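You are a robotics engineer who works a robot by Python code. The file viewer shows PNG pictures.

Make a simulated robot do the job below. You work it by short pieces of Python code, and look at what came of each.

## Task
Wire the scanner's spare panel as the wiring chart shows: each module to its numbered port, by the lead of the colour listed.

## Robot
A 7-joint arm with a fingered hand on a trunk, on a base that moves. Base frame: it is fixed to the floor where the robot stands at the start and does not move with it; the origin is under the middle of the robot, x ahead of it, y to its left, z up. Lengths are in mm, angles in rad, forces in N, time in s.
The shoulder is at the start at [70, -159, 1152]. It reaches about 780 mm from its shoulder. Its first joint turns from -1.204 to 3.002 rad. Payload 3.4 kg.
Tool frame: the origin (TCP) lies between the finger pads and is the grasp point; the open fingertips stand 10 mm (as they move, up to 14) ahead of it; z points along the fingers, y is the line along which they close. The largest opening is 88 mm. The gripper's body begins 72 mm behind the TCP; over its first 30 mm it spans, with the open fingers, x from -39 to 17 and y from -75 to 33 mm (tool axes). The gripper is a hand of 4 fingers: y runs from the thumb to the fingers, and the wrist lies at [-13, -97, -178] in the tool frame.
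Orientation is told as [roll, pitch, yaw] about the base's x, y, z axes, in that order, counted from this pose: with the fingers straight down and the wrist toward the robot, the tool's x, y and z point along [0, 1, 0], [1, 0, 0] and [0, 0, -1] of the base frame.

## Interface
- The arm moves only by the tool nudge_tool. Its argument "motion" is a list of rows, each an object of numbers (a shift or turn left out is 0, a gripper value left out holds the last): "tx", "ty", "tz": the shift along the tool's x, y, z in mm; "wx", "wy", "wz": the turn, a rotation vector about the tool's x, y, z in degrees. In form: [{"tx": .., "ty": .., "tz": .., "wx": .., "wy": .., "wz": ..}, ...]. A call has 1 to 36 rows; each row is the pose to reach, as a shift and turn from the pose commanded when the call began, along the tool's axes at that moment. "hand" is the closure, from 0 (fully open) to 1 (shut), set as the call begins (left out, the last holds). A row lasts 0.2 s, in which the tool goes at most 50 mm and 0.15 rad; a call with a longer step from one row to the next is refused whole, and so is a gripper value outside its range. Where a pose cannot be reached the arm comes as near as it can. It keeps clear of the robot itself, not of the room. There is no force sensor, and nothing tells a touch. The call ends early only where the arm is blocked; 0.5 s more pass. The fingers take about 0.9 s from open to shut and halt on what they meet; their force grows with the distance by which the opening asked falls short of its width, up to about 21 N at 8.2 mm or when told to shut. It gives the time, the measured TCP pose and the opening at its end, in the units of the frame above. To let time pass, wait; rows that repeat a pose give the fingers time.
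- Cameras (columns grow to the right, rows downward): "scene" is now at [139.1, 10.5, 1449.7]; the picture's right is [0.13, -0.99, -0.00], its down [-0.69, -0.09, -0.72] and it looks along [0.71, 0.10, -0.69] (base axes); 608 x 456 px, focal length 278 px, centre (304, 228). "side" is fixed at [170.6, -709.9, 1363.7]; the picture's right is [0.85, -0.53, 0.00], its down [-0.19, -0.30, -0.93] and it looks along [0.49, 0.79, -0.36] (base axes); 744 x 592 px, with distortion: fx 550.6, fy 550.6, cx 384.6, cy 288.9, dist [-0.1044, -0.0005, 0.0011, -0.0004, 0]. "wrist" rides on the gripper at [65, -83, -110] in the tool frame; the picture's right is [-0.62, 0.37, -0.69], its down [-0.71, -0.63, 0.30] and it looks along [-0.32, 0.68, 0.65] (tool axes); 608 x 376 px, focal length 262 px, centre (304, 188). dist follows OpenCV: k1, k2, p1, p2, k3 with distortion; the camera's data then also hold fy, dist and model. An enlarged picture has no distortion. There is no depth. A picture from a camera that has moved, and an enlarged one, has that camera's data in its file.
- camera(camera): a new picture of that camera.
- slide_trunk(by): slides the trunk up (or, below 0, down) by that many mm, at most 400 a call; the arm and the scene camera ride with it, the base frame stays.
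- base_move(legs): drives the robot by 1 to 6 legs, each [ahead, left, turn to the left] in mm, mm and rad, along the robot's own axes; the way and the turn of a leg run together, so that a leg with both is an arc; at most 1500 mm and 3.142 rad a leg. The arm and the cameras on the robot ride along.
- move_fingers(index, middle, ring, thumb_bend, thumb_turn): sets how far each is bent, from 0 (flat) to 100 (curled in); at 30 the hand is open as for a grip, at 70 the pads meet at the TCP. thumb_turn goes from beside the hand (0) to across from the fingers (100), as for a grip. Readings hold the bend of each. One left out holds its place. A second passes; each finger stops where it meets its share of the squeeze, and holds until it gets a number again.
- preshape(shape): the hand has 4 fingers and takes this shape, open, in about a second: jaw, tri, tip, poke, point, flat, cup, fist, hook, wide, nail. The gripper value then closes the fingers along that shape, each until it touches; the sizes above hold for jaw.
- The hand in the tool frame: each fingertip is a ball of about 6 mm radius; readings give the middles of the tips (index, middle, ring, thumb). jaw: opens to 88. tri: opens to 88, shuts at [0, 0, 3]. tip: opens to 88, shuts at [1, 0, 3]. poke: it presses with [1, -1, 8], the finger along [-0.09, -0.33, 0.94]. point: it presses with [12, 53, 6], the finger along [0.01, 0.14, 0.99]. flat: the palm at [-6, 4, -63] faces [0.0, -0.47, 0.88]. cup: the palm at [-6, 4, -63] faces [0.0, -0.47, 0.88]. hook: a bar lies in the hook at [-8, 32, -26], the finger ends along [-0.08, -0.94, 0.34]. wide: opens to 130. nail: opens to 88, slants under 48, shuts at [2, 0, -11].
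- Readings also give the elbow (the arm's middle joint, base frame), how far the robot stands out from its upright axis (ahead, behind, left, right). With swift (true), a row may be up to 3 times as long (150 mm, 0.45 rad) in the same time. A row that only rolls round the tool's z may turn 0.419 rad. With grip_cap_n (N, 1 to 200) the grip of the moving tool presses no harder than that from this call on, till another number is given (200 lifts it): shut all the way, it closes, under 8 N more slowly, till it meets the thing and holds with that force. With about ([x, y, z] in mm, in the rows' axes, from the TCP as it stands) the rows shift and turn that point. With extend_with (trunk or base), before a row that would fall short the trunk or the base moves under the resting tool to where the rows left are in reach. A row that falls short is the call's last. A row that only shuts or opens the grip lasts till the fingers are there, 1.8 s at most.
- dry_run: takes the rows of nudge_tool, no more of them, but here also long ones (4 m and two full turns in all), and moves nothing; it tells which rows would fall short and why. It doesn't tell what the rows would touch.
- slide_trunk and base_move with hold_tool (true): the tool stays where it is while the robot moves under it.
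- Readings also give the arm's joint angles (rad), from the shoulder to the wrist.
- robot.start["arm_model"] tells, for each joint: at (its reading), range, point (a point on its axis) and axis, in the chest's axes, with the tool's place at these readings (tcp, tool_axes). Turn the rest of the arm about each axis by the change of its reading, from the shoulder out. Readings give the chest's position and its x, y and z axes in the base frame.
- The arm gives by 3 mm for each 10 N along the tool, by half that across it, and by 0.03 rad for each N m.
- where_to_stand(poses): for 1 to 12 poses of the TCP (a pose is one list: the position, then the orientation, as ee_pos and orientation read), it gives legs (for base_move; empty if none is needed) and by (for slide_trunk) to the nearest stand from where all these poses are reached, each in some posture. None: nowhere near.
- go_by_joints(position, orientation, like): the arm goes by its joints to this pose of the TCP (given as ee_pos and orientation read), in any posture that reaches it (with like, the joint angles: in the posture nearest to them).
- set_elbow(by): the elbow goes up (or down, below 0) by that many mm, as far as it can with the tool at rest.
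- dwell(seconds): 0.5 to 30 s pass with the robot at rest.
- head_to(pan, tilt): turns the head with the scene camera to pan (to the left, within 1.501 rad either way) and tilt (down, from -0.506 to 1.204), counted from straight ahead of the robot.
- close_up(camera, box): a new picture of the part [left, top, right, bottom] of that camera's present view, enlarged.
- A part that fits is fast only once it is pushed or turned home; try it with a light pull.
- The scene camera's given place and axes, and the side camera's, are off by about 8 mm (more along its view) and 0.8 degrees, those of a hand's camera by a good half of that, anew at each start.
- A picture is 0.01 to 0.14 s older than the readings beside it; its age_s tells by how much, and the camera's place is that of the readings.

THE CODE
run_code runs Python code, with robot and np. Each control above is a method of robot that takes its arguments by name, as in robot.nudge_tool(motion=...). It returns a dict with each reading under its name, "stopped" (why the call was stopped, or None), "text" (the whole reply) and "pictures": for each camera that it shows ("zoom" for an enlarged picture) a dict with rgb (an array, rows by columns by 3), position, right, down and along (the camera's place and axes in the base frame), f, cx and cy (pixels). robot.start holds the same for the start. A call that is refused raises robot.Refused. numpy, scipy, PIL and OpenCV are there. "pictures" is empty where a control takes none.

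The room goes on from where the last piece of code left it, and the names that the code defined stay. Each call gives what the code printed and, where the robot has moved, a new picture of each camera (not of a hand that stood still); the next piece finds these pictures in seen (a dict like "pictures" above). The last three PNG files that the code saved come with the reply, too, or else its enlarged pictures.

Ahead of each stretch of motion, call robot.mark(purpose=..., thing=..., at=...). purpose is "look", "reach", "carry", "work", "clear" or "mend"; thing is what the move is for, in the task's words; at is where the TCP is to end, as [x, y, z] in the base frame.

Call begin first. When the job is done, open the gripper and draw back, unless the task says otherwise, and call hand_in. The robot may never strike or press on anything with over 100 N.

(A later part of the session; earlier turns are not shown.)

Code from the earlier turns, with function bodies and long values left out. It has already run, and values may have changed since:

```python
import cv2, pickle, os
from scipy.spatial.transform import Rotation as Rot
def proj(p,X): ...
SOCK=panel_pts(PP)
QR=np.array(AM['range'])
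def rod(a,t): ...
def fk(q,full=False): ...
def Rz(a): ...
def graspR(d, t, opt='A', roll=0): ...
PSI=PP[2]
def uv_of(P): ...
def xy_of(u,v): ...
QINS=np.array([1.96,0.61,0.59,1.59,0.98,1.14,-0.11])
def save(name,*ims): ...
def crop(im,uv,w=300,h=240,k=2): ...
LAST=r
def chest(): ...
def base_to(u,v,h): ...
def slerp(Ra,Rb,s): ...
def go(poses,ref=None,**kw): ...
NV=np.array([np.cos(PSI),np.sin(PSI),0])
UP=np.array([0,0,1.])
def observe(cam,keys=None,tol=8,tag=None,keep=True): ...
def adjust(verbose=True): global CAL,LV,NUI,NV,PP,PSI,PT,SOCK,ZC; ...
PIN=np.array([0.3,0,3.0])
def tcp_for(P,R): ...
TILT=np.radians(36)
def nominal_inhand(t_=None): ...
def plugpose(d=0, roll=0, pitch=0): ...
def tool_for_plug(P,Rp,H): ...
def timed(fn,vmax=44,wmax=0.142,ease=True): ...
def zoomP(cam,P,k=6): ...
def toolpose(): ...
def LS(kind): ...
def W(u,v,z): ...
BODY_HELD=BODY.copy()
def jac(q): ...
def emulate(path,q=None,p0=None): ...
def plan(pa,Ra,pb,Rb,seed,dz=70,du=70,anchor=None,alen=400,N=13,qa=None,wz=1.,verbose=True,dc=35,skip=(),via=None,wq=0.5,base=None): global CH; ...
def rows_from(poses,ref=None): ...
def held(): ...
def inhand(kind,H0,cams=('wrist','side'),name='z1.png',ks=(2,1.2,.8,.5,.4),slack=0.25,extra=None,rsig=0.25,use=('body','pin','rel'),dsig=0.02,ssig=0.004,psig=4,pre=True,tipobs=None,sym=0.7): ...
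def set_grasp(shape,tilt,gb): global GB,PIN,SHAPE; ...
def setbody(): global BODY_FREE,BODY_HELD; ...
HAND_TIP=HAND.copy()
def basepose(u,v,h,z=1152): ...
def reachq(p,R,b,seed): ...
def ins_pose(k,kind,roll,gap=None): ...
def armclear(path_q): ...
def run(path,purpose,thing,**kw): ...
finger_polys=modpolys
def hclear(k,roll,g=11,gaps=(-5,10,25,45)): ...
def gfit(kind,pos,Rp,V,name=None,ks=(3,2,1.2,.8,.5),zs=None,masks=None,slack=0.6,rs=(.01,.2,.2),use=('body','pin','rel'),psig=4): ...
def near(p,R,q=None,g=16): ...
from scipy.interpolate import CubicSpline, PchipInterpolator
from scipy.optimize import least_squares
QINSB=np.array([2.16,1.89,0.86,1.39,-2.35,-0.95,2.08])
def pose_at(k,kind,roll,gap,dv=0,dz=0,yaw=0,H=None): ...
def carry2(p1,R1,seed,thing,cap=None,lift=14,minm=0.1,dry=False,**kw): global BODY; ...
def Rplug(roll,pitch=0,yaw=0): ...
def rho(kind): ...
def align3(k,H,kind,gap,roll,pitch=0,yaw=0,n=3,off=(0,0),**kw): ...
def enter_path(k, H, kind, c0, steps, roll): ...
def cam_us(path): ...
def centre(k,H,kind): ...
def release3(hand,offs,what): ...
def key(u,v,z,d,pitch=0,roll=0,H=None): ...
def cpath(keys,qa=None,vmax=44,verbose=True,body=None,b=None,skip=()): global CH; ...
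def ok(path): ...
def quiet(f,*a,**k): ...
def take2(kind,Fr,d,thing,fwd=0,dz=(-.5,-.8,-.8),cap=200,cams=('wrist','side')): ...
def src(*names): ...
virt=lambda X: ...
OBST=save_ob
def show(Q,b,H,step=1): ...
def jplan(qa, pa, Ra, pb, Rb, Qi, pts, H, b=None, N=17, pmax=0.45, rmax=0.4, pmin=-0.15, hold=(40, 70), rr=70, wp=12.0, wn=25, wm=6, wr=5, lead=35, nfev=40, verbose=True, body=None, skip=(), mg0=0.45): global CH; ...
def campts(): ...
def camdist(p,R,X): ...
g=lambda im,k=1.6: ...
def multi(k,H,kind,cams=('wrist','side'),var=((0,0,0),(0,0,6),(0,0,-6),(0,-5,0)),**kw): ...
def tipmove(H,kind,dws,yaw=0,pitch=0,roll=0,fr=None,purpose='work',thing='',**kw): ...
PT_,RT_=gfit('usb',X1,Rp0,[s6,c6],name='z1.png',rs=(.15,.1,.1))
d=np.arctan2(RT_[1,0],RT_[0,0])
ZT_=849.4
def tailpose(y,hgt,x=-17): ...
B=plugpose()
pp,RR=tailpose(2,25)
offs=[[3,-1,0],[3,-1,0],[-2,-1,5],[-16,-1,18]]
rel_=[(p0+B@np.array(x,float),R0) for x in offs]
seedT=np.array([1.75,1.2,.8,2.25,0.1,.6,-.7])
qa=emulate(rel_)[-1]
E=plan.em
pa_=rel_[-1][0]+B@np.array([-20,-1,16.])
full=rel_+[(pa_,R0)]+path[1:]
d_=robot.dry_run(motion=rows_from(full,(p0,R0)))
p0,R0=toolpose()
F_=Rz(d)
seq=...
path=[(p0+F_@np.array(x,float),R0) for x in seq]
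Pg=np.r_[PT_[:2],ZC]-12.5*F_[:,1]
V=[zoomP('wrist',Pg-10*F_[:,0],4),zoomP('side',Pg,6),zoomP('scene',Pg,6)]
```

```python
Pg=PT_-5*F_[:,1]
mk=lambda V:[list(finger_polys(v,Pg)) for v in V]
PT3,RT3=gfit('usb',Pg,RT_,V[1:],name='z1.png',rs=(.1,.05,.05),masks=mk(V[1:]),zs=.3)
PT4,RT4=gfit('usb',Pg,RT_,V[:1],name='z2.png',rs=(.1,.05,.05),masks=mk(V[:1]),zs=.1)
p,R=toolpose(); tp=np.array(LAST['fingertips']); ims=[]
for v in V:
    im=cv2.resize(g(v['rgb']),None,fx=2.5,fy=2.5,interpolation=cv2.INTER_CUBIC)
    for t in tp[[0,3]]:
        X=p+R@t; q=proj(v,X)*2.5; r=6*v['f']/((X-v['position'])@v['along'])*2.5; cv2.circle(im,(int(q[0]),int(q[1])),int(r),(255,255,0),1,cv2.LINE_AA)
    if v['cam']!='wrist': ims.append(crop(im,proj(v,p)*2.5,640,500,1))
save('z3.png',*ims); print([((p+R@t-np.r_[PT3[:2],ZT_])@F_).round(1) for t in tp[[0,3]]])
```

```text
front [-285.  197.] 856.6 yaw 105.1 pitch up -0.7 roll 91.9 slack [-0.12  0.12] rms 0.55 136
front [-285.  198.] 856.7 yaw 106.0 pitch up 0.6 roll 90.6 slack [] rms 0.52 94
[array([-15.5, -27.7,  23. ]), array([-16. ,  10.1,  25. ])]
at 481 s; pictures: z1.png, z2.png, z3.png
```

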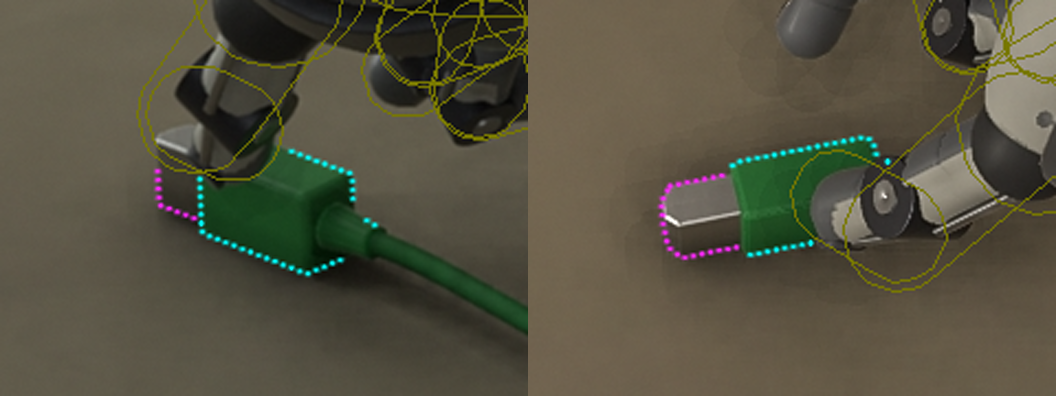

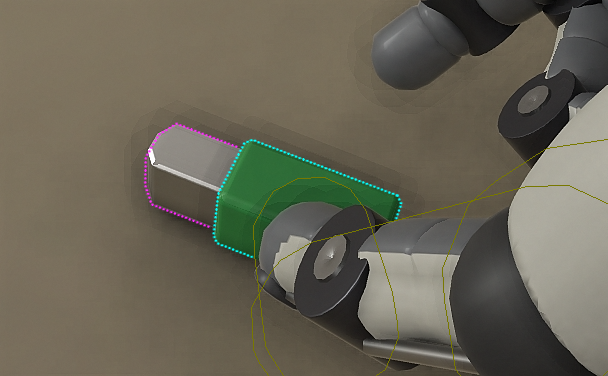

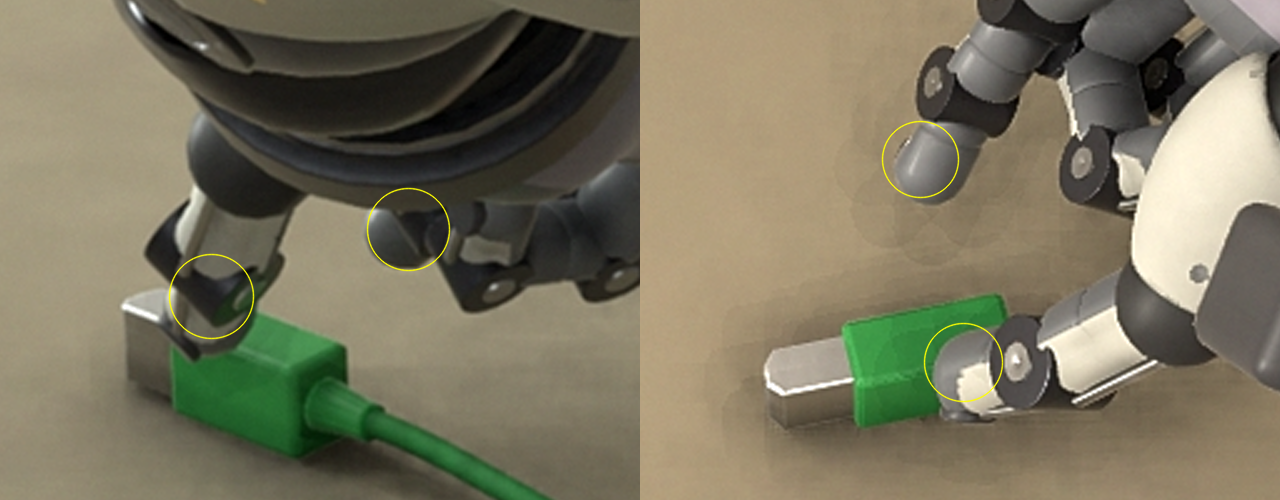

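```python
print([tuple(int(x) for x in (*uv_of(P),P[2])) for P in OBST['black'][::5]]); print([tuple(int(x) for x in (*uv_of(P),P[2])) for P in OBST['purple'][::7]]); print(HAND_TIP.round())
for t in (30,38,45,52):
    set_grasp('tip',t,19); print(t,hclear('M7',90),hclear('M7',-90))
set_grasp('tip',45,19); pm,Rm=ins_pose('M7','usb',90); print(cam_us([(pm,Rm)]))
for bb in ((-731,150,.5),(-720,60,.45),(-700,20,.4),(-720,-20,.5)):
    b=basepose(*bb,z=1155); print(bb,[(round(m_,2),q_.round(2)) for m_,q_ in (reachq(pm,Rm,b,np.array(sd_)) for sd_ in (LAST['joint angles'],QINS,QINSB))])
set_grasp('tip',38,19)
```

```text
[(0, -161, 899), (-34, -162, 896), (-67, -169, 888), (-94, -189, 889), (-101, -222, 875), (-81, -251, 856), (-69, -289, 854), (-45, -318, 850), (-34, -343, 868), (-56, -334, 900), (-87, -313, 919), (-107, -302, 956), (-106, -307, 989), (-89, -315, 1010), (-63, -317, 1022), (-39, -319, 1031)]
[(-39, -159, 1031), (-70, -158, 1021), (-92, -159, 1004), (-124, -150, 962), (-139, -135, 929), (-144, -118, 905), (-152, -97, 883), (-168, -81, 865), (-191, -89, 852), (-197, -120, 854), (-184, -150, 853), (-167, -175, 857), (-143, -193, 866), (-117, -205, 876), (-86, -210, 886), (-55, -214, 895)]
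[[   0.   17.    3.    7.]
 [   0.  -17.    3.    8.]
 [   2.   26.  -22.    9.]
 [   0.  -27.  -20.   10.]
 [   2.   28.  -50.    9.]
 [   2.  -35.  -50.   13.]
 [   5.  -38.  -75.   17.]
 [ -24.   20.  -31.    9.]
 [ -24.   -3.  -33.    9.]
 [  -9.   22.  -28.    9.]
 [  -9.   -2.  -30.    9.]
 [ -26.   22.  -55.    9.]
 [ -10.   24.  -55.    9.]
 [ -25.   15.  -78.   15.]
 [   3.   15.  -78.   15.]
 [ -12.  -12.  -92.   26.]
 [ -12.  -38. -108.   32.]
 [ -13.  -62. -130.   45.]
 [ -13.  -97. -178.   48.]
 [  69.  -92. -119.   19.]
 [  45.  -85. -128.   10.]
 [  25.  -78. -135.   10.]]
30 {'black': (-15, 25, (3, 15, -78)), 'plugs': (14, -5, (3, 15, -78))} {'plugs': (14, -5, (3, 15, -78)), 'yellow': (19, -5, (-13, -97, -178)), 'purple': (-26, -5, (-12, -12, -92)), 'green': (14, -5, (-13, -97, -178))}
38 {'black': (-9, 10, (3, 15, -78)), 'plugs': (24, -5, (3, 15, -78))} {'plugs': (16, -5, (69, -92, -119)), 'yellow': (20, -5, (69, -92, -119)), 'purple': (-36, 10, (-13, -62, -130)), 'green': (29, -5, (-13, -97, -178))}
45 {'black': (-4, 10, (3, 15, -78))} {'plugs': (24, -5, (69, -92, -119)), 'yellow': (22, -5, (69, -92, -119)), 'purple': (-44, -5, (-13, -62, -130))}
52 {'black': (4, 10, (3, 15, -78))} {'yellow': (25, -5, (69, -92, -119)), 'purple': (-32, -5, (-13, -62, -130))}
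[-27.3]
(-731, 150, 0.5) [(-1, array([ 1.66,  1.29,  0.86,  0.19,  2.81,  1.37, -1.65])), (-1, array([ 1.4 ,  1.2 ,  2.49,  0.08,  1.61,  1.57, -1.55])), (-1, array([ 1.5 ,  1.24,  0.28,  0.1 ,  0.72, -1.47,  1.49]))]
(-720, 60, 0.45) [(np.float64(0.36), array([ 1.56,  1.52,  1.46,  0.91,  2.51,  1.03, -1.25])), (np.float64(0.33), array([ 1.79,  1.52,  1.21,  0.91,  2.54,  1.03, -1.26])), (np.float64(0.87), array([ 2.01,  1.52,  0.97,  0.91, -0.58, -1.02,  1.87]))]
(-700, 20, 0.4) [(np.float64(0.48), array([ 1.74,  1.57,  1.3 ,  1.22,  2.38,  0.88, -1.07])), (np.float64(0.48), array([ 2.01,  1.57,  1.04,  1.22,  2.38,  0.88, -1.07])), (np.float64(0.93), array([ 1.98,  1.58,  1.07,  1.22, -0.76, -0.88,  2.07]))]
(-720, -20, 0.5) [(np.float64(0.56), array([ 1.86,  1.64,  1.22,  1.26,  2.3 ,  0.84, -0.98])), (np.float64(0.61), array([ 2.15,  1.66,  0.96,  1.26,  2.25,  0.86, -0.96])), (np.float64(0.83), array([ 1.92,  1.65,  1.16,  1.26, -0.85, -0.84,  2.17]))]
at 481 s; pictures: none, as the robot has not moved
```

```python
p0,R0=toolpose(); tp=np.array(LAST['fingertips']); ix=np.array([0.1,18.6,4.0]); d=np.arctan2(RT3[1,0],RT3[0,0]); F_=Rz(d); O_=np.r_[(PT3[:2]+PT4[:2])/2,ZT_]; R1=graspR(d,TILT,'B')
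print(((p0+R0@ix-O_)@F_).round(1))
seq=[(-15,-17,25,.4),(-15,-5,24.5,.9),(-15,-1.5,21.5,1),(-15,-1.6,18.2,1),(-15,-2.2,18,1),(-15,-6.3,18.5,1),(-15,-11.2,18.3,1),(-15,-16.2,17,1),(-15,-20.5,14.8,1),(-15,-22.6,13.2,1)]
path=[(O_+F_@np.array(x[:3],float)-slerp(R0,R1,x[3])@ix,slerp(R0,R1,x[3])) for x in seq]
robot.mark(purpose='mend',thing='green lead, second plug (tip it flat)',at=path[-1][0].tolist()); go(path,ref=(p0,R0))
Pg=np.r_[O_[:2],ZC]-12.5*F_[:,1]
V=[zoomP('wrist',Pg-10*F_[:,0],4),zoomP('side',Pg,6),zoomP('scene',Pg,6)]
save('z1.png',g(V[0]['rgb']),g(crop(V[1]['rgb'],proj(V[1],Pg),240,150,2.5)),g(crop(V[2]['rgb'],proj(V[2],Pg),240,150,2.5)))
```

```text
[-18.1 -25.6  23.9]
t 483.2 pos [619.7, 260.8, 867.1] ori [0.664, 0.002, 0.319] gap 24.0 q [1.518, 1.606, 1.012, 2.253, 0.372, 0.335, -1.276] elbow [475.2, -121.9, 1140.0] chest [169.1, 202.5, 1155.5] tips [0.0, 19.5, 5.1] [0.9, -18.3, 3.1]  ["joints allow a turn about the tool's z of: [4.887, -0.349]"]
   err [-1.16 -0.89  1.41] [ 0.01  0.12 -0.38]
at 483 s; pictures: scene, wrist, side, z1.png
```

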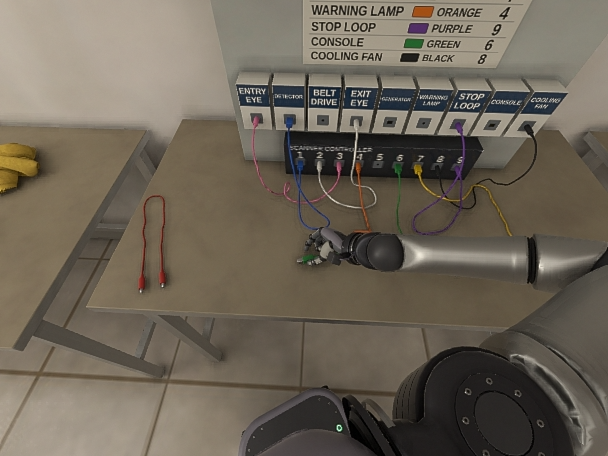

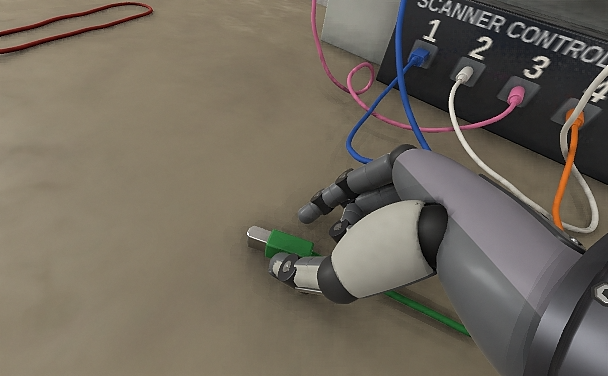

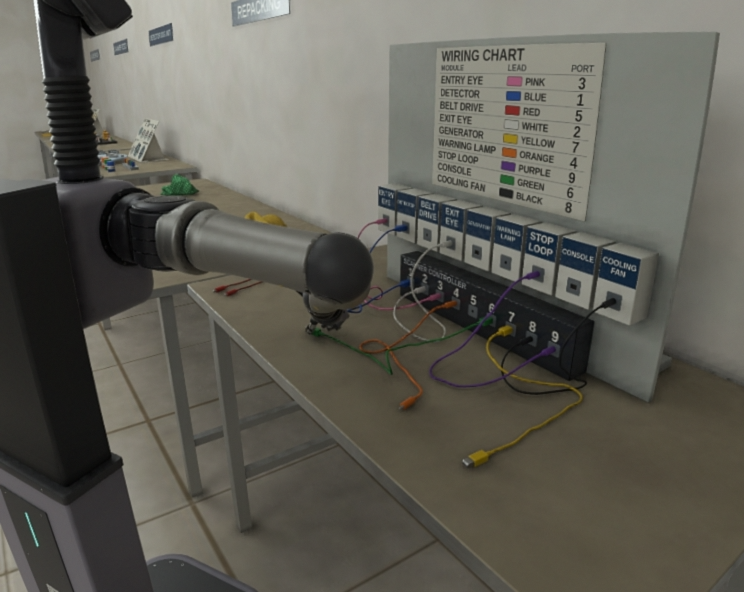

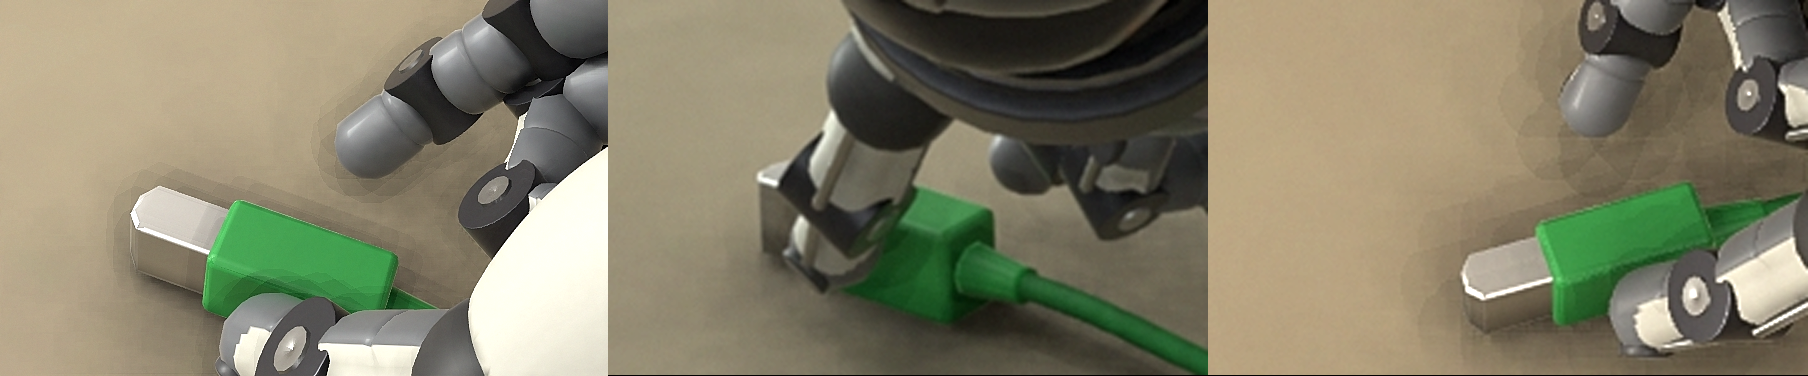

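```python
Pg=np.r_[O_[:2],856.7]+3*F_[:,1]; Rg_=plugpose(np.radians(110),np.radians(90))
PT3,RT3=gfit('usb',Pg,Rg_,V[1:],name='z1.png',rs=(.1,.05,.1),masks=mk(V[1:]),zs=.3)
PT4,RT4=gfit('usb',PT3,RT3,V[:1],name='z2.png',rs=(.1,.05,.05),masks=mk(V[:1]),zs=.1)
set_grasp('tip',48,19); setbody(); d=np.arctan2(RT4[1,0]+RT3[1,0],RT4[0,0]+RT3[0,0]); F_=Rz(d); O_=np.r_[PT4[:2],ZT_]
R1=graspR(d,TILT,'B'); G=O_-19*F_[:,0]+UP*9.2; p1=tcp_for(G,R1); p0,R0=toolpose(); print(((p0+R0@PIN-O_)@F_).round(1))
X=p1+HAND_TIP[:,:3]@R1.T; print((X[:,2]-HAND_TIP[:,3]-ZT_).round(), near(p1,R1), reachq(p1,R1,chest(),LAST['joint angles']))
```

```text
front [-288.6  193.9] 856.6 yaw 110.4 pitch up -0.4 roll 91.3 slack [-0.12  0.07] rms 0.47 110
front [-288.9  193. ] 856.6 yaw 111.1 pitch up 0.8 roll 89.5 slack [] rms 0.41 92
[-14.6  -6.1  13.7]
[  2.   1.  18.  14.  37.  33.  48.   5.   6.  14.  15.  19.  31.  30.  50.  38.  42.  43.  72. 123. 120. 110.] {'green': (2, (-24, -3, -33, 9)), 'arm': 49} (np.float64(0.4023816581544679), array([ 1.383,  1.615,  1.069,  2.111,  0.274, -0.029, -1.179]))
at 483 s; pictures: z1.png, z2.png
```

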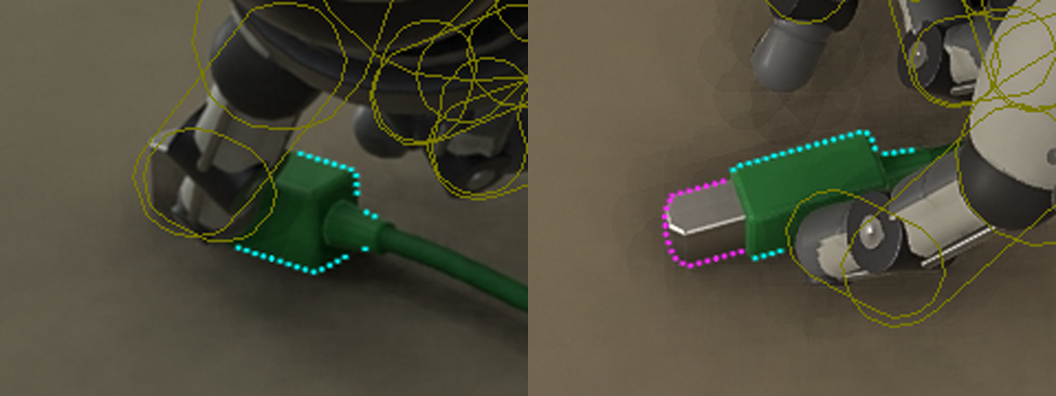

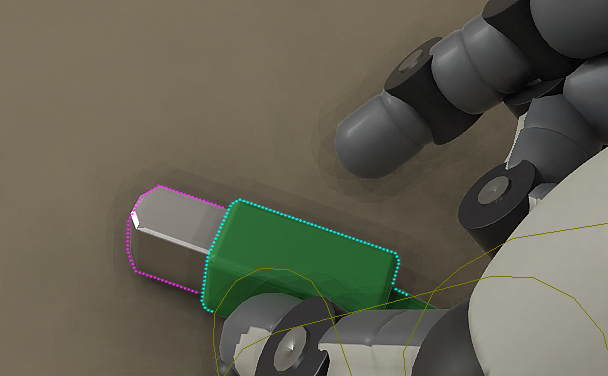

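```python
pin0=p0+R0@PIN; path=[]
for fxy,fz,fr in ((.5,0,.2),(.9,.3,.6),(1,.75,.9),(1,1,1)):
    R=slerp(R0,R1,fr); path.append((pin0+(G-pin0)*np.array([fxy,fxy,fz])-R@PIN,R))
E=emulate(path); print(E.round(2))
robot.mark(purpose='reach',thing='green lead, second plug',at=p1.tolist()); go(path,ref=(p0,R0))
V=[zoomP('wrist',PT4-10*F_[:,0],4),zoomP('side',PT4,6),zoomP('scene',PT4,6)]
PT5,RT5=gfit('usb',PT4,RT4,V,name='z1.png',rs=(.05,.05,.05),masks=mk(V),zs=.3)
p,R=toolpose(); tp=np.array(LAST['fingertips']); print([((p+R@t-np.r_[PT5[:2],ZT_])@F_).round(1) for t in (tp[0],tp[3],PIN)])
```

```text
[[ 1.51  1.63  1.01  2.23  0.4   0.25 -1.31]
 [ 1.47  1.63  1.02  2.18  0.48  0.11 -1.39]
 [ 1.29  1.62  1.17  2.13  0.61  0.   -1.51]
 [ 1.15  1.61  1.3   2.11  0.58 -0.03 -1.48]]
t 484.6 pos [616.6, 254.3, 861.0] ori [0.836, -0.005, 0.425] gap 23.9 q [1.307, 1.611, 1.147, 2.121, 0.611, -0.017, -1.513] elbow [472.7, -125.9, 1142.5] chest [169.1, 202.5, 1155.5] tips [0.0, 19.5, 5.1] [0.9, -18.3, 3.1]  ["joints allow a turn about the tool's z of: [4.887, -2.967]"]
   err [-0.13  1.53  0.62] [ 0.03 -0.3  -0.  ]
front [-289.7  194.5] 857.2 yaw 110.5 pitch up 0.3 roll 91.5 slack [ 1.54  0.48  0.51 -0.5 ] rms 0.70 242
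[array([-17.3, -19.2,   9.2]), array([-18.1,  18.6,  11.1]), array([-18.6,   0.3,  10.8])]
at 485 s; pictures: scene, wrist, side, z1.png
```

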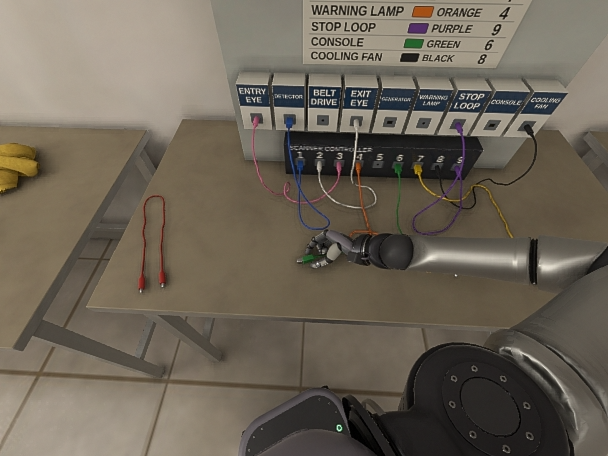

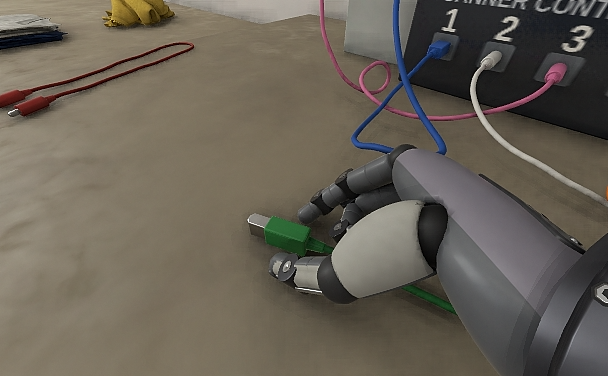

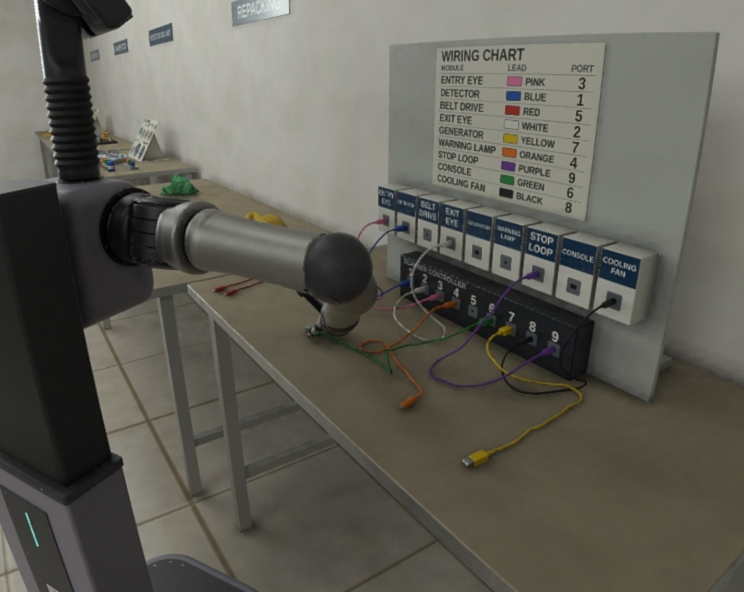

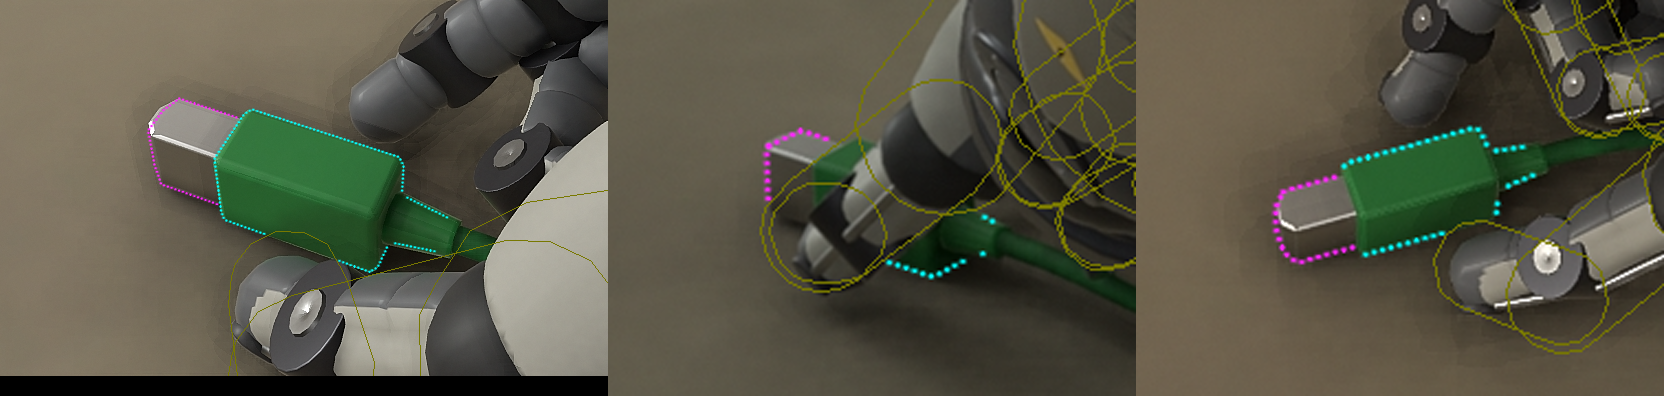

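```python
p0,R0=toolpose(); pth=[(p0+UP*z_,R0) for z_ in (-1.4,-1.9,-1.9)]
robot.mark(purpose='reach',thing='green lead, second plug',at=pth[-1][0].tolist()); go(pth,ref=(p0,R0),hand=1.0,grip_cap_n=200)
p,R=toolpose(); RX=rod(np.array([1.,0,0]),np.radians(-90))
# plug frame chosen so that it is level (roll 0) once the hand has rolled +90
Rpl=Rz(d)@RX; H=(R.T@(PT5-p),R.T@Rpl)
def inh90(H,cams=('wrist','side','scene'),**kw):
    H,t_=quiet(inhand,'usb',H,cams=cams,sym=10,psig=2,name='z1.png',**kw); tp=np.array(LAST['fingertips']); Hr=H[1]@RX.T
    print('in hand: roll,pitch(-=nose up),yaw',np.degrees(Rot.from_matrix(nominal_inhand()[1].T@Hr).as_rotvec()).round(1),'index,thumb',(Hr.T@(tp[0]-H[0])).round(1),(Hr.T@(tp[3]-H[0])).round(1),'slack'+t_.split('slack')[1].split('dims')[0]); return H
H=inh90(H)
```

```text
t 485.8 pos [616.1, 255.1, 858.8] ori [0.836, 0.0, 0.428] gap 7.6 q [1.3, 1.604, 1.148, 2.114, 0.606, -0.021, -1.51] elbow [475.7, -122.7, 1139.2] chest [169.0, 202.4, 1155.5] tips [0.5, 8.8, 3.6] [1.7, -9.5, 2.3]  ["joints allow a turn about the tool's z of: [4.887, -2.967]"]
   err [ 0.71  0.66 -1.27] [-0.22  0.11  0.24]
in hand: roll,pitch(-=nose up),yaw [ 0.7 -1.   0.6] index,thumb [-17.7 -10.1  -0. ] [-17.7   8.2   1.5] slack [ 0.05 -0.   -0.09 -0.09] sd [0.12 0.17 0.25] [0.5 0.2 0.3] rms 0.65 239
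at 486 s; pictures: scene, wrist, side, z1.png
```

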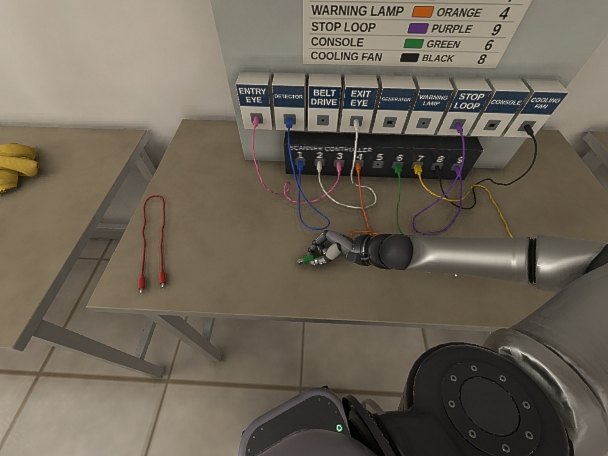

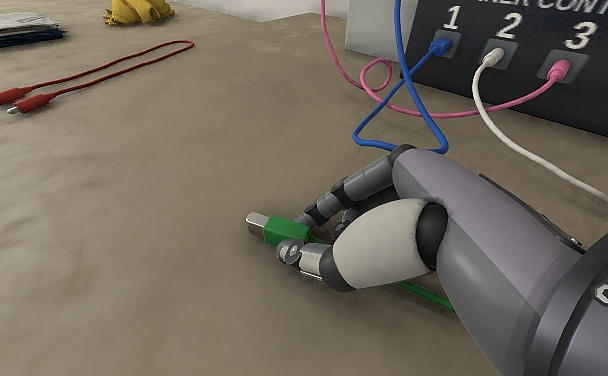

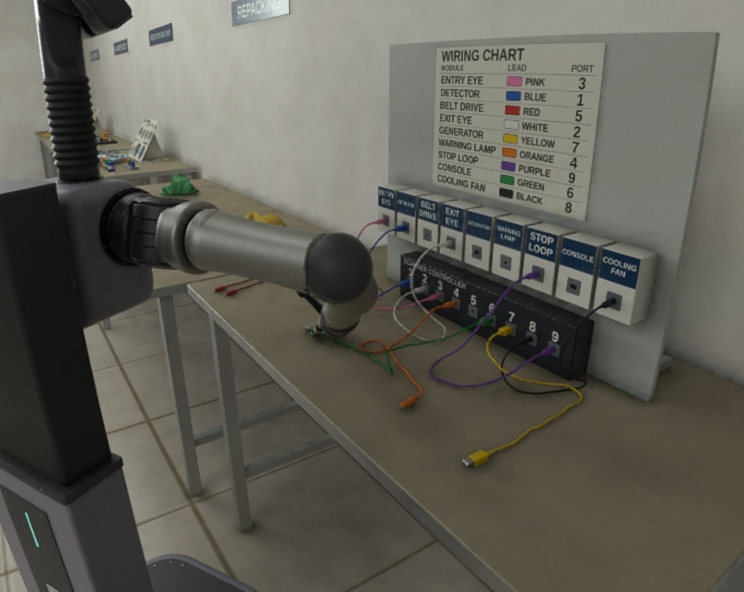

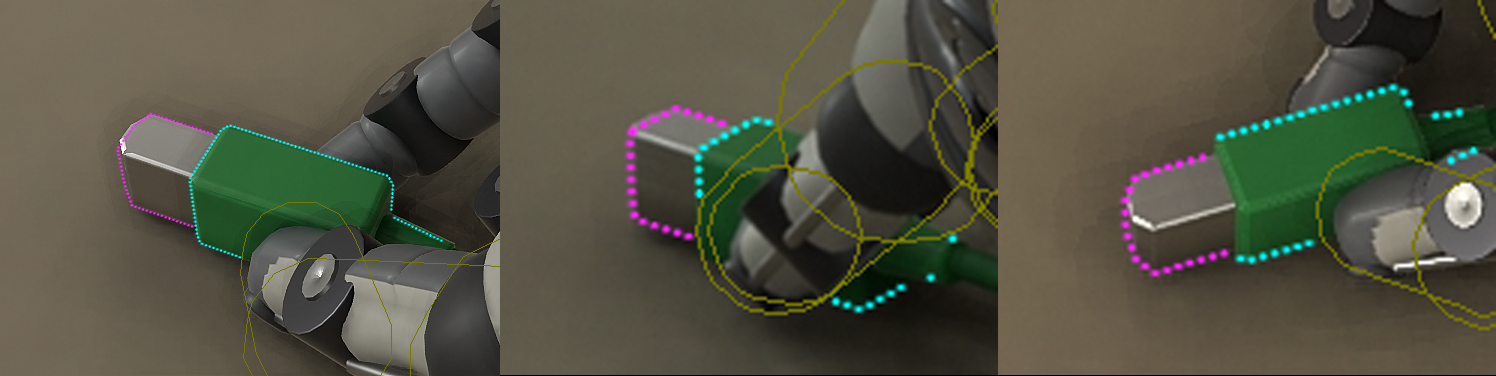

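```python
BODY=BODY_HELD; B3=(-715,20,0.45); b3=basepose(*B3,z=1155)
Hh=(H[0],H[1]@RX.T)   # same grip with the plug frame of the unrolled hand, for key()
p0,R0=toolpose(); u0,v0=uv_of(p0+R0@PIN); gr=OBST.pop('green')
k1=[(p0,R0),key(u0,v0,885,109,0,0,Hh),key(u0+4,v0-10,950,102,0,3,Hh),key(u0+15,v0-30,1005,90,0,10,Hh)]
pa=cpath(k1); Ea=cpath.em; print(Ea.round(2))
c,A=chest(); T=Rz(PSI+B3[2]-np.arctan2(A[1,0],A[0,0])); pb_=np.r_[xy_of(*B3[:2]),c[2]]+T@(pa[-1][0]-c); Rb_=T@pa[-1][1]; print(uv_of(pb_))
Rp=Rplug(0); p1,R1=tool_for_plug(SOCK['M7']-NV*18-Rp[:,0]*LS('usb'),Rp,H)
ug,vg=uv_of(pb_)
k2=[(pb_,Rb_),key(-235,-90,1055,62,0,35,Hh),key(-190,-195,1062,28,0,68,Hh),key(-120,-236,1045,6,0,87,Hh),(p1,R1)]
pb2=cpath(k2,qa=Ea[-1],b=b3); show(cpath.em,b3,H,2); print([{k:v for k,v in near(p,R,q).items() if k!='arm'} for (p,R),q in zip(pb2[-7:],cpath.em[-7:])])
```

```text
rows 7 q end [ 1.05  1.94  1.91  2.43  1.27  0.48 -1.56] margins [1.72 0.62 0.66 0.08 1.59 1.53 1.36] sv 0.02 max dq 0.25 min lead,z,u [ 39.   0. 224.]
    [(-282, 177, 866, 39), (-280, 170, 931, 75), (-271, 153, 988, 125), (-267, 146, 1005, 139)]
arm clear of leads [ 66. 155. 189.] min 66 of panel min 257
[[ 1.25  1.63  1.22  2.14  0.59  0.01 -1.48]
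 [ 1.12  1.69  1.41  2.23  0.66  0.08 -1.51]
 [ 1.    1.78  1.65  2.32  0.91  0.18 -1.62]
 [ 1.    1.87  1.79  2.39  1.11  0.3  -1.64]
 [ 1.02  1.91  1.85  2.42  1.2   0.39 -1.6 ]
 [ 1.04  1.94  1.89  2.43  1.25  0.45 -1.57]
 [ 1.05  1.94  1.91  2.43  1.27  0.48 -1.56]]
[-251.645   -9.973]
rows 19 q end [ 1.13  1.76  1.83  1.4   2.44  0.77 -1.04] margins [1.81 0.44 0.5  0.08 0.39 1.02 1.42] sv 0.17 max dq 0.15 min lead,z,u [  7. 142.  14.]
    [(-251, -11, 1008, 102), (-245, -41, 1028, 125), (-238, -77, 1049, 131), (-228, -114, 1061, 131), (-214, -150, 1065, 114), (-198, -182, 1063, 94), (-177, -209, 1058, 81), (-142, -230, 1050, 74), (-75, -239, 1035, 23), (-49, -240, 1029, 6)]
   [-251.  -14.] 1010.0 d 85 pitch 0 roll -78 [ 1.05  1.96  1.92  2.43  1.32  0.49 -1.56] elbow [-525. -362.] 1204.0 wrist [-337. -146.] 1138.0 sv 0.17
   [-246.  -44.] 1031.0 d 76 pitch 0 roll -69 [ 1.08  2.03  1.99  2.39  1.59  0.62 -1.58] elbow [-544. -364.] 1213.0 wrist [-331. -167.] 1167.0 sv 0.22
   [-238.  -80.] 1051.0 d 65 pitch 0 roll -58 [ 1.11  2.08  2.05  2.3   1.81  0.79 -1.53] elbow [-559. -364.] 1219.0 wrist [-320. -195.] 1197.0 sv 0.29
   [-228. -117.] 1063.0 d 54 pitch 0 roll -47 [ 1.12  2.11  2.06  2.18  1.97  0.92 -1.47] elbow [-568. -364.] 1222.0 wrist [-307. -229.] 1213.0 sv 0.34
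   [-216. -153.] 1067.0 d 43 pitch 0 roll -37 [ 1.12  2.13  2.03  2.06  2.11  0.97 -1.4 ] elbow [-572. -364.] 1222.0 wrist [-295. -268.] 1214.0 sv 0.38
   [-200. -185.] 1065.0 d 32 pitch 0 roll -26 [ 1.13  2.13  1.96  1.94  2.23  0.98 -1.33] elbow [-572. -365.] 1219.0 wrist [-285. -306.] 1204.0 sv 0.39
   [-179. -212.] 1059.0 d 21 pitch 0 roll -16 [ 1.15  2.11  1.88  1.84  2.34  0.94 -1.25] elbow [-569. -366.] 1213.0 wrist [-278. -336.] 1186.0 sv 0.38
   [-145. -233.] 1050.0 d 9 pitch 0 roll -5 [ 1.16  2.05  1.8   1.73  2.45  0.85 -1.15] elbow [-554. -367.] 1203.0 wrist [-263. -355.] 1161.0 sv 0.34
   [ -78. -241.] 1035.0 d 1 pitch 0 roll 0 [ 1.14  1.85  1.81  1.51  2.46  0.78 -1.06] elbow [-502. -359.] 1183.0 wrist [-212. -355.] 1137.0 sv 0.29
   [ -52. -242.] 1030.0 d 359 pitch 0 roll 0 [ 1.13  1.76  1.83  1.4   2.44  0.77 -1.04] elbow [-480. -352.] 1173.0 wrist [-189. -353.] 1130.0 sv 0.27
[{}, {}, {}, {}, {'black': (23, (2, 28, -50, 9))}, {'black': (9, (3, 15, -78, 15))}, {'black': (4, (3, 15, -78, 15))}]
at 486 s; pictures: none, as the robot has not moved
```

```python
qa=np.array(LAST['joint angles']); CH=chest(); J=jac(qa)[0]; U_,S__,Vt=np.linalg.svd(J); print(S__.round(3), (plugpose().T@CH[1]@U_[:3,-1]).round(2),(plugpose().T@CH[1]@U_[3:,-1]).round(2), Vt[-2].round(2),Vt[-1].round(2))
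def freelift(qa,dws,wrot=0.35,dq6=0.,n=8):
    q=qa.copy(); Q=[q]; c,A=chest(); x0,_=fk(q); x0=x0+_@PIN
    for s in np.arange(1,n+1)/n:
        tgt=x0+A.T@plugpose()@np.array([np.interp(s,np.linspace(0,1,len(dws)),[d_[i] for d_ in dws]) for i in range(3)]); qp=q.copy(); Rp_=fk(qp)[1]
        def r_(q_):
            x,R=fk(q_); return np.r_[(x+R@PIN-tgt)/2,(q_-qp)*np.array([1,1,1,1,1,0,1])*4,(q_[5]-qp[5]-dq6/n)*6,Rot.from_matrix(R@Rp_.T).as_rotvec()*wrot*10,np.maximum(q_[3]-2.3,0)*20]
        q=least_squares(r_,q).x; Q.append(q)
    return np.array(Q)
for dq6,dw in ((.45,(25,-10,140)),(.6,(35,-20,140)),(.3,(20,0,110))):
    Q=freelift(qa,[(0,0,0),(dw[0]*.15,0,dw[2]*.4),dw],dq6=dq6); show(Q,chest(),Hh,2); print()
```

```text
[2.726 2.506 1.445 0.679 0.433 0.013] [ 0.29 -0.31  0.4 ] [-0.26  0.5   0.58] [-0.57 -0.    0.57 -0.01 -0.41 -0.01  0.42] [ 0.42  0.01 -0.41  0.   -0.58  0.01  0.57]
   [-283.  176.] 859.0 d 111 pitch 0 roll 0 [ 1.3   1.6   1.15  2.11  0.61 -0.02 -1.51] elbow [-448. -194.] 1140.0 wrist [-323.   10.] 969.0 sv 0.01
   [-281.  176.] 887.0 d 109 pitch 0 roll 0 [ 1.34  1.68  1.19  2.21  0.61  0.07 -1.5 ] elbow [-464. -203.] 1146.0 wrist [-332.   12.] 996.0 sv 0.04
   [-279.  176.] 915.0 d 106 pitch 0 roll -2 [ 1.37  1.74  1.23  2.29  0.63  0.15 -1.5 ] elbow [-479. -210.] 1150.0 wrist [-341.   15.] 1023.0 sv 0.07
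   [-269.  171.] 957.0 d 104 pitch 4 roll -6 [ 1.4   1.82  1.28  2.33  0.68  0.1  -1.49] elbow [-500. -219.] 1155.0 wrist [-341.    3.] 1046.0 sv 0.08
   [-258.  165.] 999.0 d 103 pitch 10 roll -10 [ 1.42  1.88  1.33  2.33  0.72 -0.   -1.47] elbow [-515. -224.] 1158.0 wrist [-338.  -10.] 1062.0 sv 0.09

   [-283.  176.] 859.0 d 111 pitch 0 roll 0 [ 1.3   1.6   1.15  2.11  0.61 -0.02 -1.51] elbow [-448. -194.] 1140.0 wrist [-323.   10.] 969.0 sv 0.01
   [-280.  176.] 887.0 d 108 pitch 0 roll 0 [ 1.34  1.68  1.19  2.22  0.62  0.1  -1.5 ] elbow [-464. -203.] 1146.0 wrist [-332.   15.] 999.0 sv 0.05
   [-278.  176.] 915.0 d 105 pitch -2 roll -1 [ 1.38  1.74  1.24  2.3   0.64  0.21 -1.5 ] elbow [-478. -210.] 1150.0 wrist [-341.   19.] 1028.0 sv 0.09
   [-263.  166.] 957.0 d 101 pitch 3 roll -4 [ 1.41  1.83  1.3   2.33  0.72  0.16 -1.5 ] elbow [-501. -219.] 1155.0 wrist [-340.    4.] 1052.0 sv 0.09
   [-248.  156.] 999.0 d 99 pitch 9 roll -8 [ 1.43  1.9   1.35  2.33  0.79  0.08 -1.5 ] elbow [-519. -225.] 1158.0 wrist [-337.  -12.] 1070.0 sv 0.09

   [-283.  176.] 859.0 d 111 pitch 0 roll 0 [ 1.3   1.6   1.15  2.11  0.61 -0.02 -1.51] elbow [-448. -194.] 1140.0 wrist [-323.   10.] 969.0 sv 0.01
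   [-281.  176.] 881.0 d 109 pitch 0 roll 0 [ 1.33  1.66  1.18  2.18  0.61  0.04 -1.51] elbow [-461. -201.] 1145.0 wrist [-329.   11.] 990.0 sv 0.03
   [-280.  176.] 903.0 d 108 pitch 0 roll -2 [ 1.35  1.71  1.21  2.25  0.62  0.09 -1.5 ] elbow [-473. -207.] 1149.0 wrist [-336.   12.] 1010.0 sv 0.05
   [-272.  176.] 936.0 d 105 pitch 1 roll -4 [ 1.39  1.77  1.26  2.31  0.64  0.13 -1.49] elbow [-486. -214.] 1152.0 wrist [-339.   12.] 1035.0 sv 0.07
   [-263.  176.] 969.0 d 104 pitch 5 roll -7 [ 1.42  1.82  1.3   2.32  0.68  0.08 -1.48] elbow [-497. -218.] 1154.0 wrist [-336.    5.] 1051.0 sv 0.07
at 486 s; pictures: none, as the robot has not moved
```

```python
Q=freelift(qa,[(0,0,0),(5,0,56),(35,-20,140)],dq6=.8,wrot=.25); show(Q,chest(),Hh,2)
def jpath(Q,vmax=44):
    c_,A_=chest(); p0,R0=toolpose(); cs=CubicSpline(np.linspace(0,1,len(Q)),Q); x0,Ra=fk(Q[0]); ep=p0-(c_+A_@x0); eR=R0@(A_@Ra).T
    def fn(t): x,R=fk(cs(t)); return c_+A_@x+ep,eR@A_@R
    return timed(fn,vmax=vmax)
pth=jpath(Q,vmax=36); print(len(pth)); print(emulate(pth)[-1].round(2))
if ok(pth):
    run(pth,'carry','green lead, second plug')
    if held():
        p0,R0=toolpose(); c,A=chest(); T=Rz(PSI+B3[2]-np.arctan2(A[1,0],A[0,0]))
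        robot.mark(purpose='carry',thing='green lead, second plug',at=(np.r_[xy_of(*B3[:2]),c[2]]+T@(p0-c)).tolist()); base_to(*B3); print(held(),uv_of(toolpose()[0]))
        H=inh90(H,cams=('wrist',))
```

```text
[-283.  176.] 859.0 d 111 pitch 0 roll 0 [ 1.3   1.6   1.15  2.11  0.61 -0.02 -1.51] elbow [-448. -194.] 1140.0 wrist [-323.   10.] 969.0 sv 0.01
   [-280.  176.] 887.0 d 107 pitch -2 roll 0 [ 1.35  1.68  1.2   2.23  0.62  0.15 -1.5 ] elbow [-464. -203.] 1146.0 wrist [-334.   19.] 1004.0 sv 0.06
   [-278.  176.] 915.0 d 104 pitch -2 roll 0 [ 1.39  1.74  1.25  2.32  0.67  0.26 -1.5 ] elbow [-477. -210.] 1150.0 wrist [-343.   23.] 1033.0 sv 0.10
   [-263.  166.] 957.0 d 98 pitch 4 roll 0 [ 1.42  1.83  1.3   2.34  0.82  0.22 -1.51] elbow [-501. -219.] 1155.0 wrist [-340.    7.] 1057.0 sv 0.10
   [-248.  156.] 999.0 d 94 pitch 11 roll 0 [ 1.45  1.9   1.36  2.35  0.98  0.17 -1.53] elbow [-519. -225.] 1157.0 wrist [-337.   -8.] 1078.0 sv 0.09
7
[ 1.37  1.9   1.43  2.34  0.91  0.14 -1.44]
t 487.9 pos [651.8, 237.0, 998.3] ori [1.027, -0.026, 0.124] gap 7.5 q [1.386, 1.899, 1.415, 2.351, 0.904, 0.15, -1.445] elbow [406.2, -158.0, 1163.1] chest [169.0, 202.3, 1155.5] tips [0.5, 8.8, 3.6] [0.9, -9.4, 2.4]  ["joints allow a turn about the tool's z of: [3.491, -3.316]"]
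   err [-0.42  0.82  0.24] [0.2  0.04 0.12]
base [-713.546   20.129] 0.4528238498891645 [195.4, 76.8, 0.513] [448.0, 251.0, 257.0, 499.0]
t 489.6 pos [675.7, 85.1, 999.6] ori [1.029, -0.026, 0.075] gap 7.5 q [1.382, 1.897, 1.417, 2.349, 0.906, 0.148, -1.447] elbow [412.3, -297.5, 1162.6] chest [194.8, 73.3, 1155.6] tips [0.5, 8.8, 3.6] [0.9, -9.4, 2.4]  
True [-230.827   -0.096]
in hand: roll,pitch(-=nose up),yaw [-1.3 -0.5  2.2] index,thumb [-17.9 -10.   -0. ] [-17.8   8.1   1.5] slack [] sd [0.26 0.38 0.57] [0.7 0.4 0.5] rms 0.70 110
at 490 s; pictures: scene, wrist, side, z1.png
```

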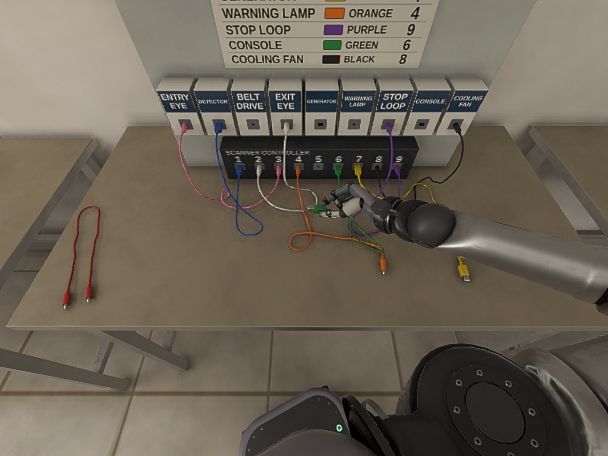

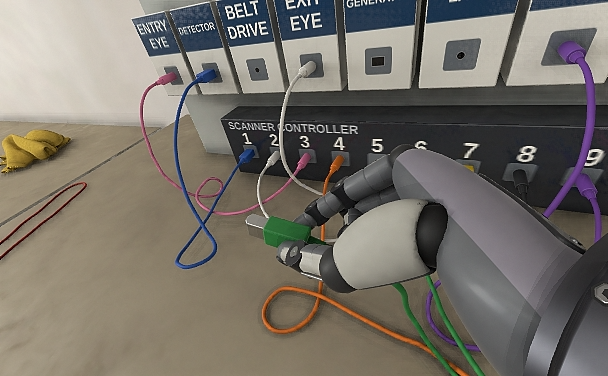

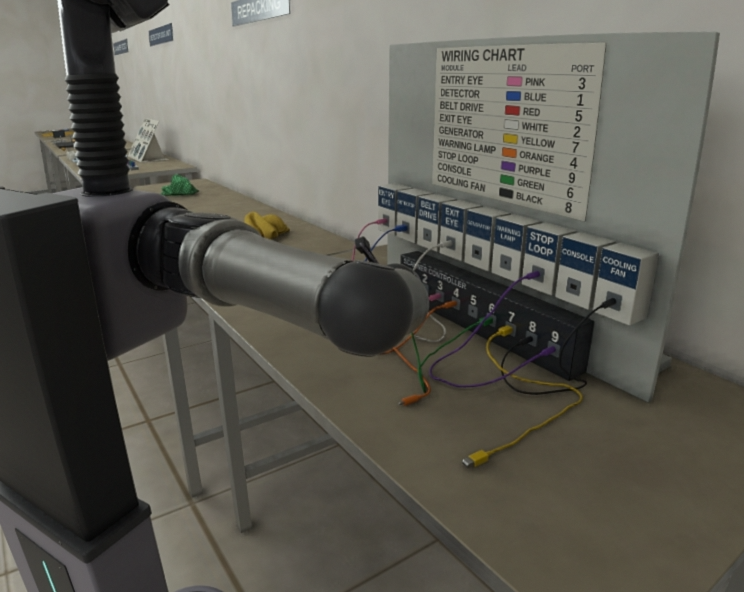

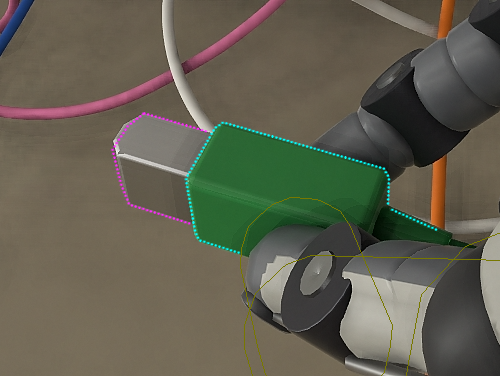

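```python
s=zoomP('side',W(-240,-110,880),5); c=zoomP('scene',W(-240,-110,870),4.5); save('z2.png',g(s['rgb'],1.4),g(c['rgb'],1.4))
observe('scene',tol=5); observe('wrist',tol=5); adjust(False)
Hh=(H[0],H[1]@RX.T); p0,R0=toolpose(); qa=np.array(LAST['joint angles'])
Rp=Rplug(0); p1,R1=tool_for_plug(SOCK['M7']-NV*16-Rp[:,0]*LS('usb'),Rp,H)
k2=[(p0,R0),key(-228,-35,1035,76,8,17,Hh),key(-220,-110,1070,54,4,43,Hh),key(-185,-198,1070,26,1,70,Hh),key(-120,-236,1048,6,0,87,Hh),(p1,R1)]
pb2=cpath(k2); show(cpath.em,chest(),H,2); print([{k:v for k,v in near(p,R,q).items() if k!='arm'} for (p,R),q in zip(pb2[-7:],cpath.em[-7:])])
```

```text
scene489.6 saw ['M2', 'M4', 'P5', 'M5', 'M7']
wrist489.6 saw ['M2', 'M4', 'M5']
rows 20 q end [ 1.29  1.75  1.71  1.38  2.4   0.82 -0.99] margins [1.63 0.46 0.61 0.13 0.46 0.94 1.48] sv 0.09 max dq 0.20 min lead,z,u [  6. 127.  12.]
    [(-231, 0, 999, 90), (-229, -18, 1020, 110), (-227, -47, 1043, 123), (-224, -82, 1061, 127), (-217, -122, 1072, 130), (-205, -160, 1075, 109), (-187, -194, 1070, 92), (-162, -219, 1061, 80), (-104, -238, 1043, 49), (-55, -240, 1031, 10)]
arm clear of leads [139. 179. 199. 208. 179. 138.  66.] min 60 of panel min 106
   [-231.   -3.] 1001.0 d 91 pitch 11 roll -91 [ 1.34  1.91  1.47  2.36  0.97  0.16 -1.46] elbow [-522. -365.] 1168.0 wrist [-329. -161.] 1083.0 sv 0.09
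   [-229.  -21.] 1022.0 d 82 pitch 9 roll -80 [ 1.24  1.97  1.71  2.38  1.31  0.37 -1.52] elbow [-534. -366.] 1186.0 wrist [-329. -165.] 1125.0 sv 0.13
   [-227.  -50.] 1045.0 d 71 pitch 7 roll -68 [ 1.27  2.02  1.85  2.35  1.61  0.64 -1.5 ] elbow [-546. -368.] 1192.0 wrist [-322. -179.] 1169.0 sv 0.23
   [-224.  -86.] 1063.0 d 61 pitch 5 roll -55 [ 1.29  2.05  1.93  2.25  1.83  0.85 -1.45] elbow [-557. -368.] 1194.0 wrist [-311. -208.] 1200.0 sv 0.31
   [-218. -125.] 1074.0 d 50 pitch 3 roll -43 [ 1.3   2.08  1.95  2.13  1.99  0.99 -1.38] elbow [-565. -369.] 1196.0 wrist [-299. -245.] 1215.0 sv 0.37
   [-207. -163.] 1076.0 d 39 pitch 2 roll -32 [ 1.29  2.1   1.93  2.    2.11  1.06 -1.3 ] elbow [-569. -369.] 1198.0 wrist [-289. -285.] 1216.0 sv 0.40
   [-189. -197.] 1072.0 d 27 pitch 1 roll -21 [ 1.29  2.1   1.87  1.88  2.22  1.06 -1.2 ] elbow [-570. -369.] 1196.0 wrist [-280. -322.] 1203.0 sv 0.39
   [-164. -222.] 1062.0 d 15 pitch 0 roll -10 [ 1.3   2.08  1.79  1.78  2.32  0.98 -1.11] elbow [-564. -369.] 1191.0 wrist [-271. -348.] 1180.0 sv 0.37
   [-107. -240.] 1044.0 d 4 pitch 0 roll -1 [ 1.3   1.94  1.71  1.6   2.4   0.86 -1.01] elbow [-526. -366.] 1179.0 wrist [-234. -360.] 1148.0 sv 0.32
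   [ -58. -242.] 1032.0 d 0 pitch 0 roll 0 [ 1.29  1.78  1.71  1.41  2.4   0.82 -0.99] elbow [-484. -354.] 1167.0 wrist [-192. -356.] 1132.0 sv 0.28
[{}, {}, {}, {}, {'black': (23, (3, 15, -78, 15))}, {'black': (9, (3, 15, -78, 15))}, {'black': (4, (3, 15, -78, 15))}]
at 490 s; pictures: z2.png
```

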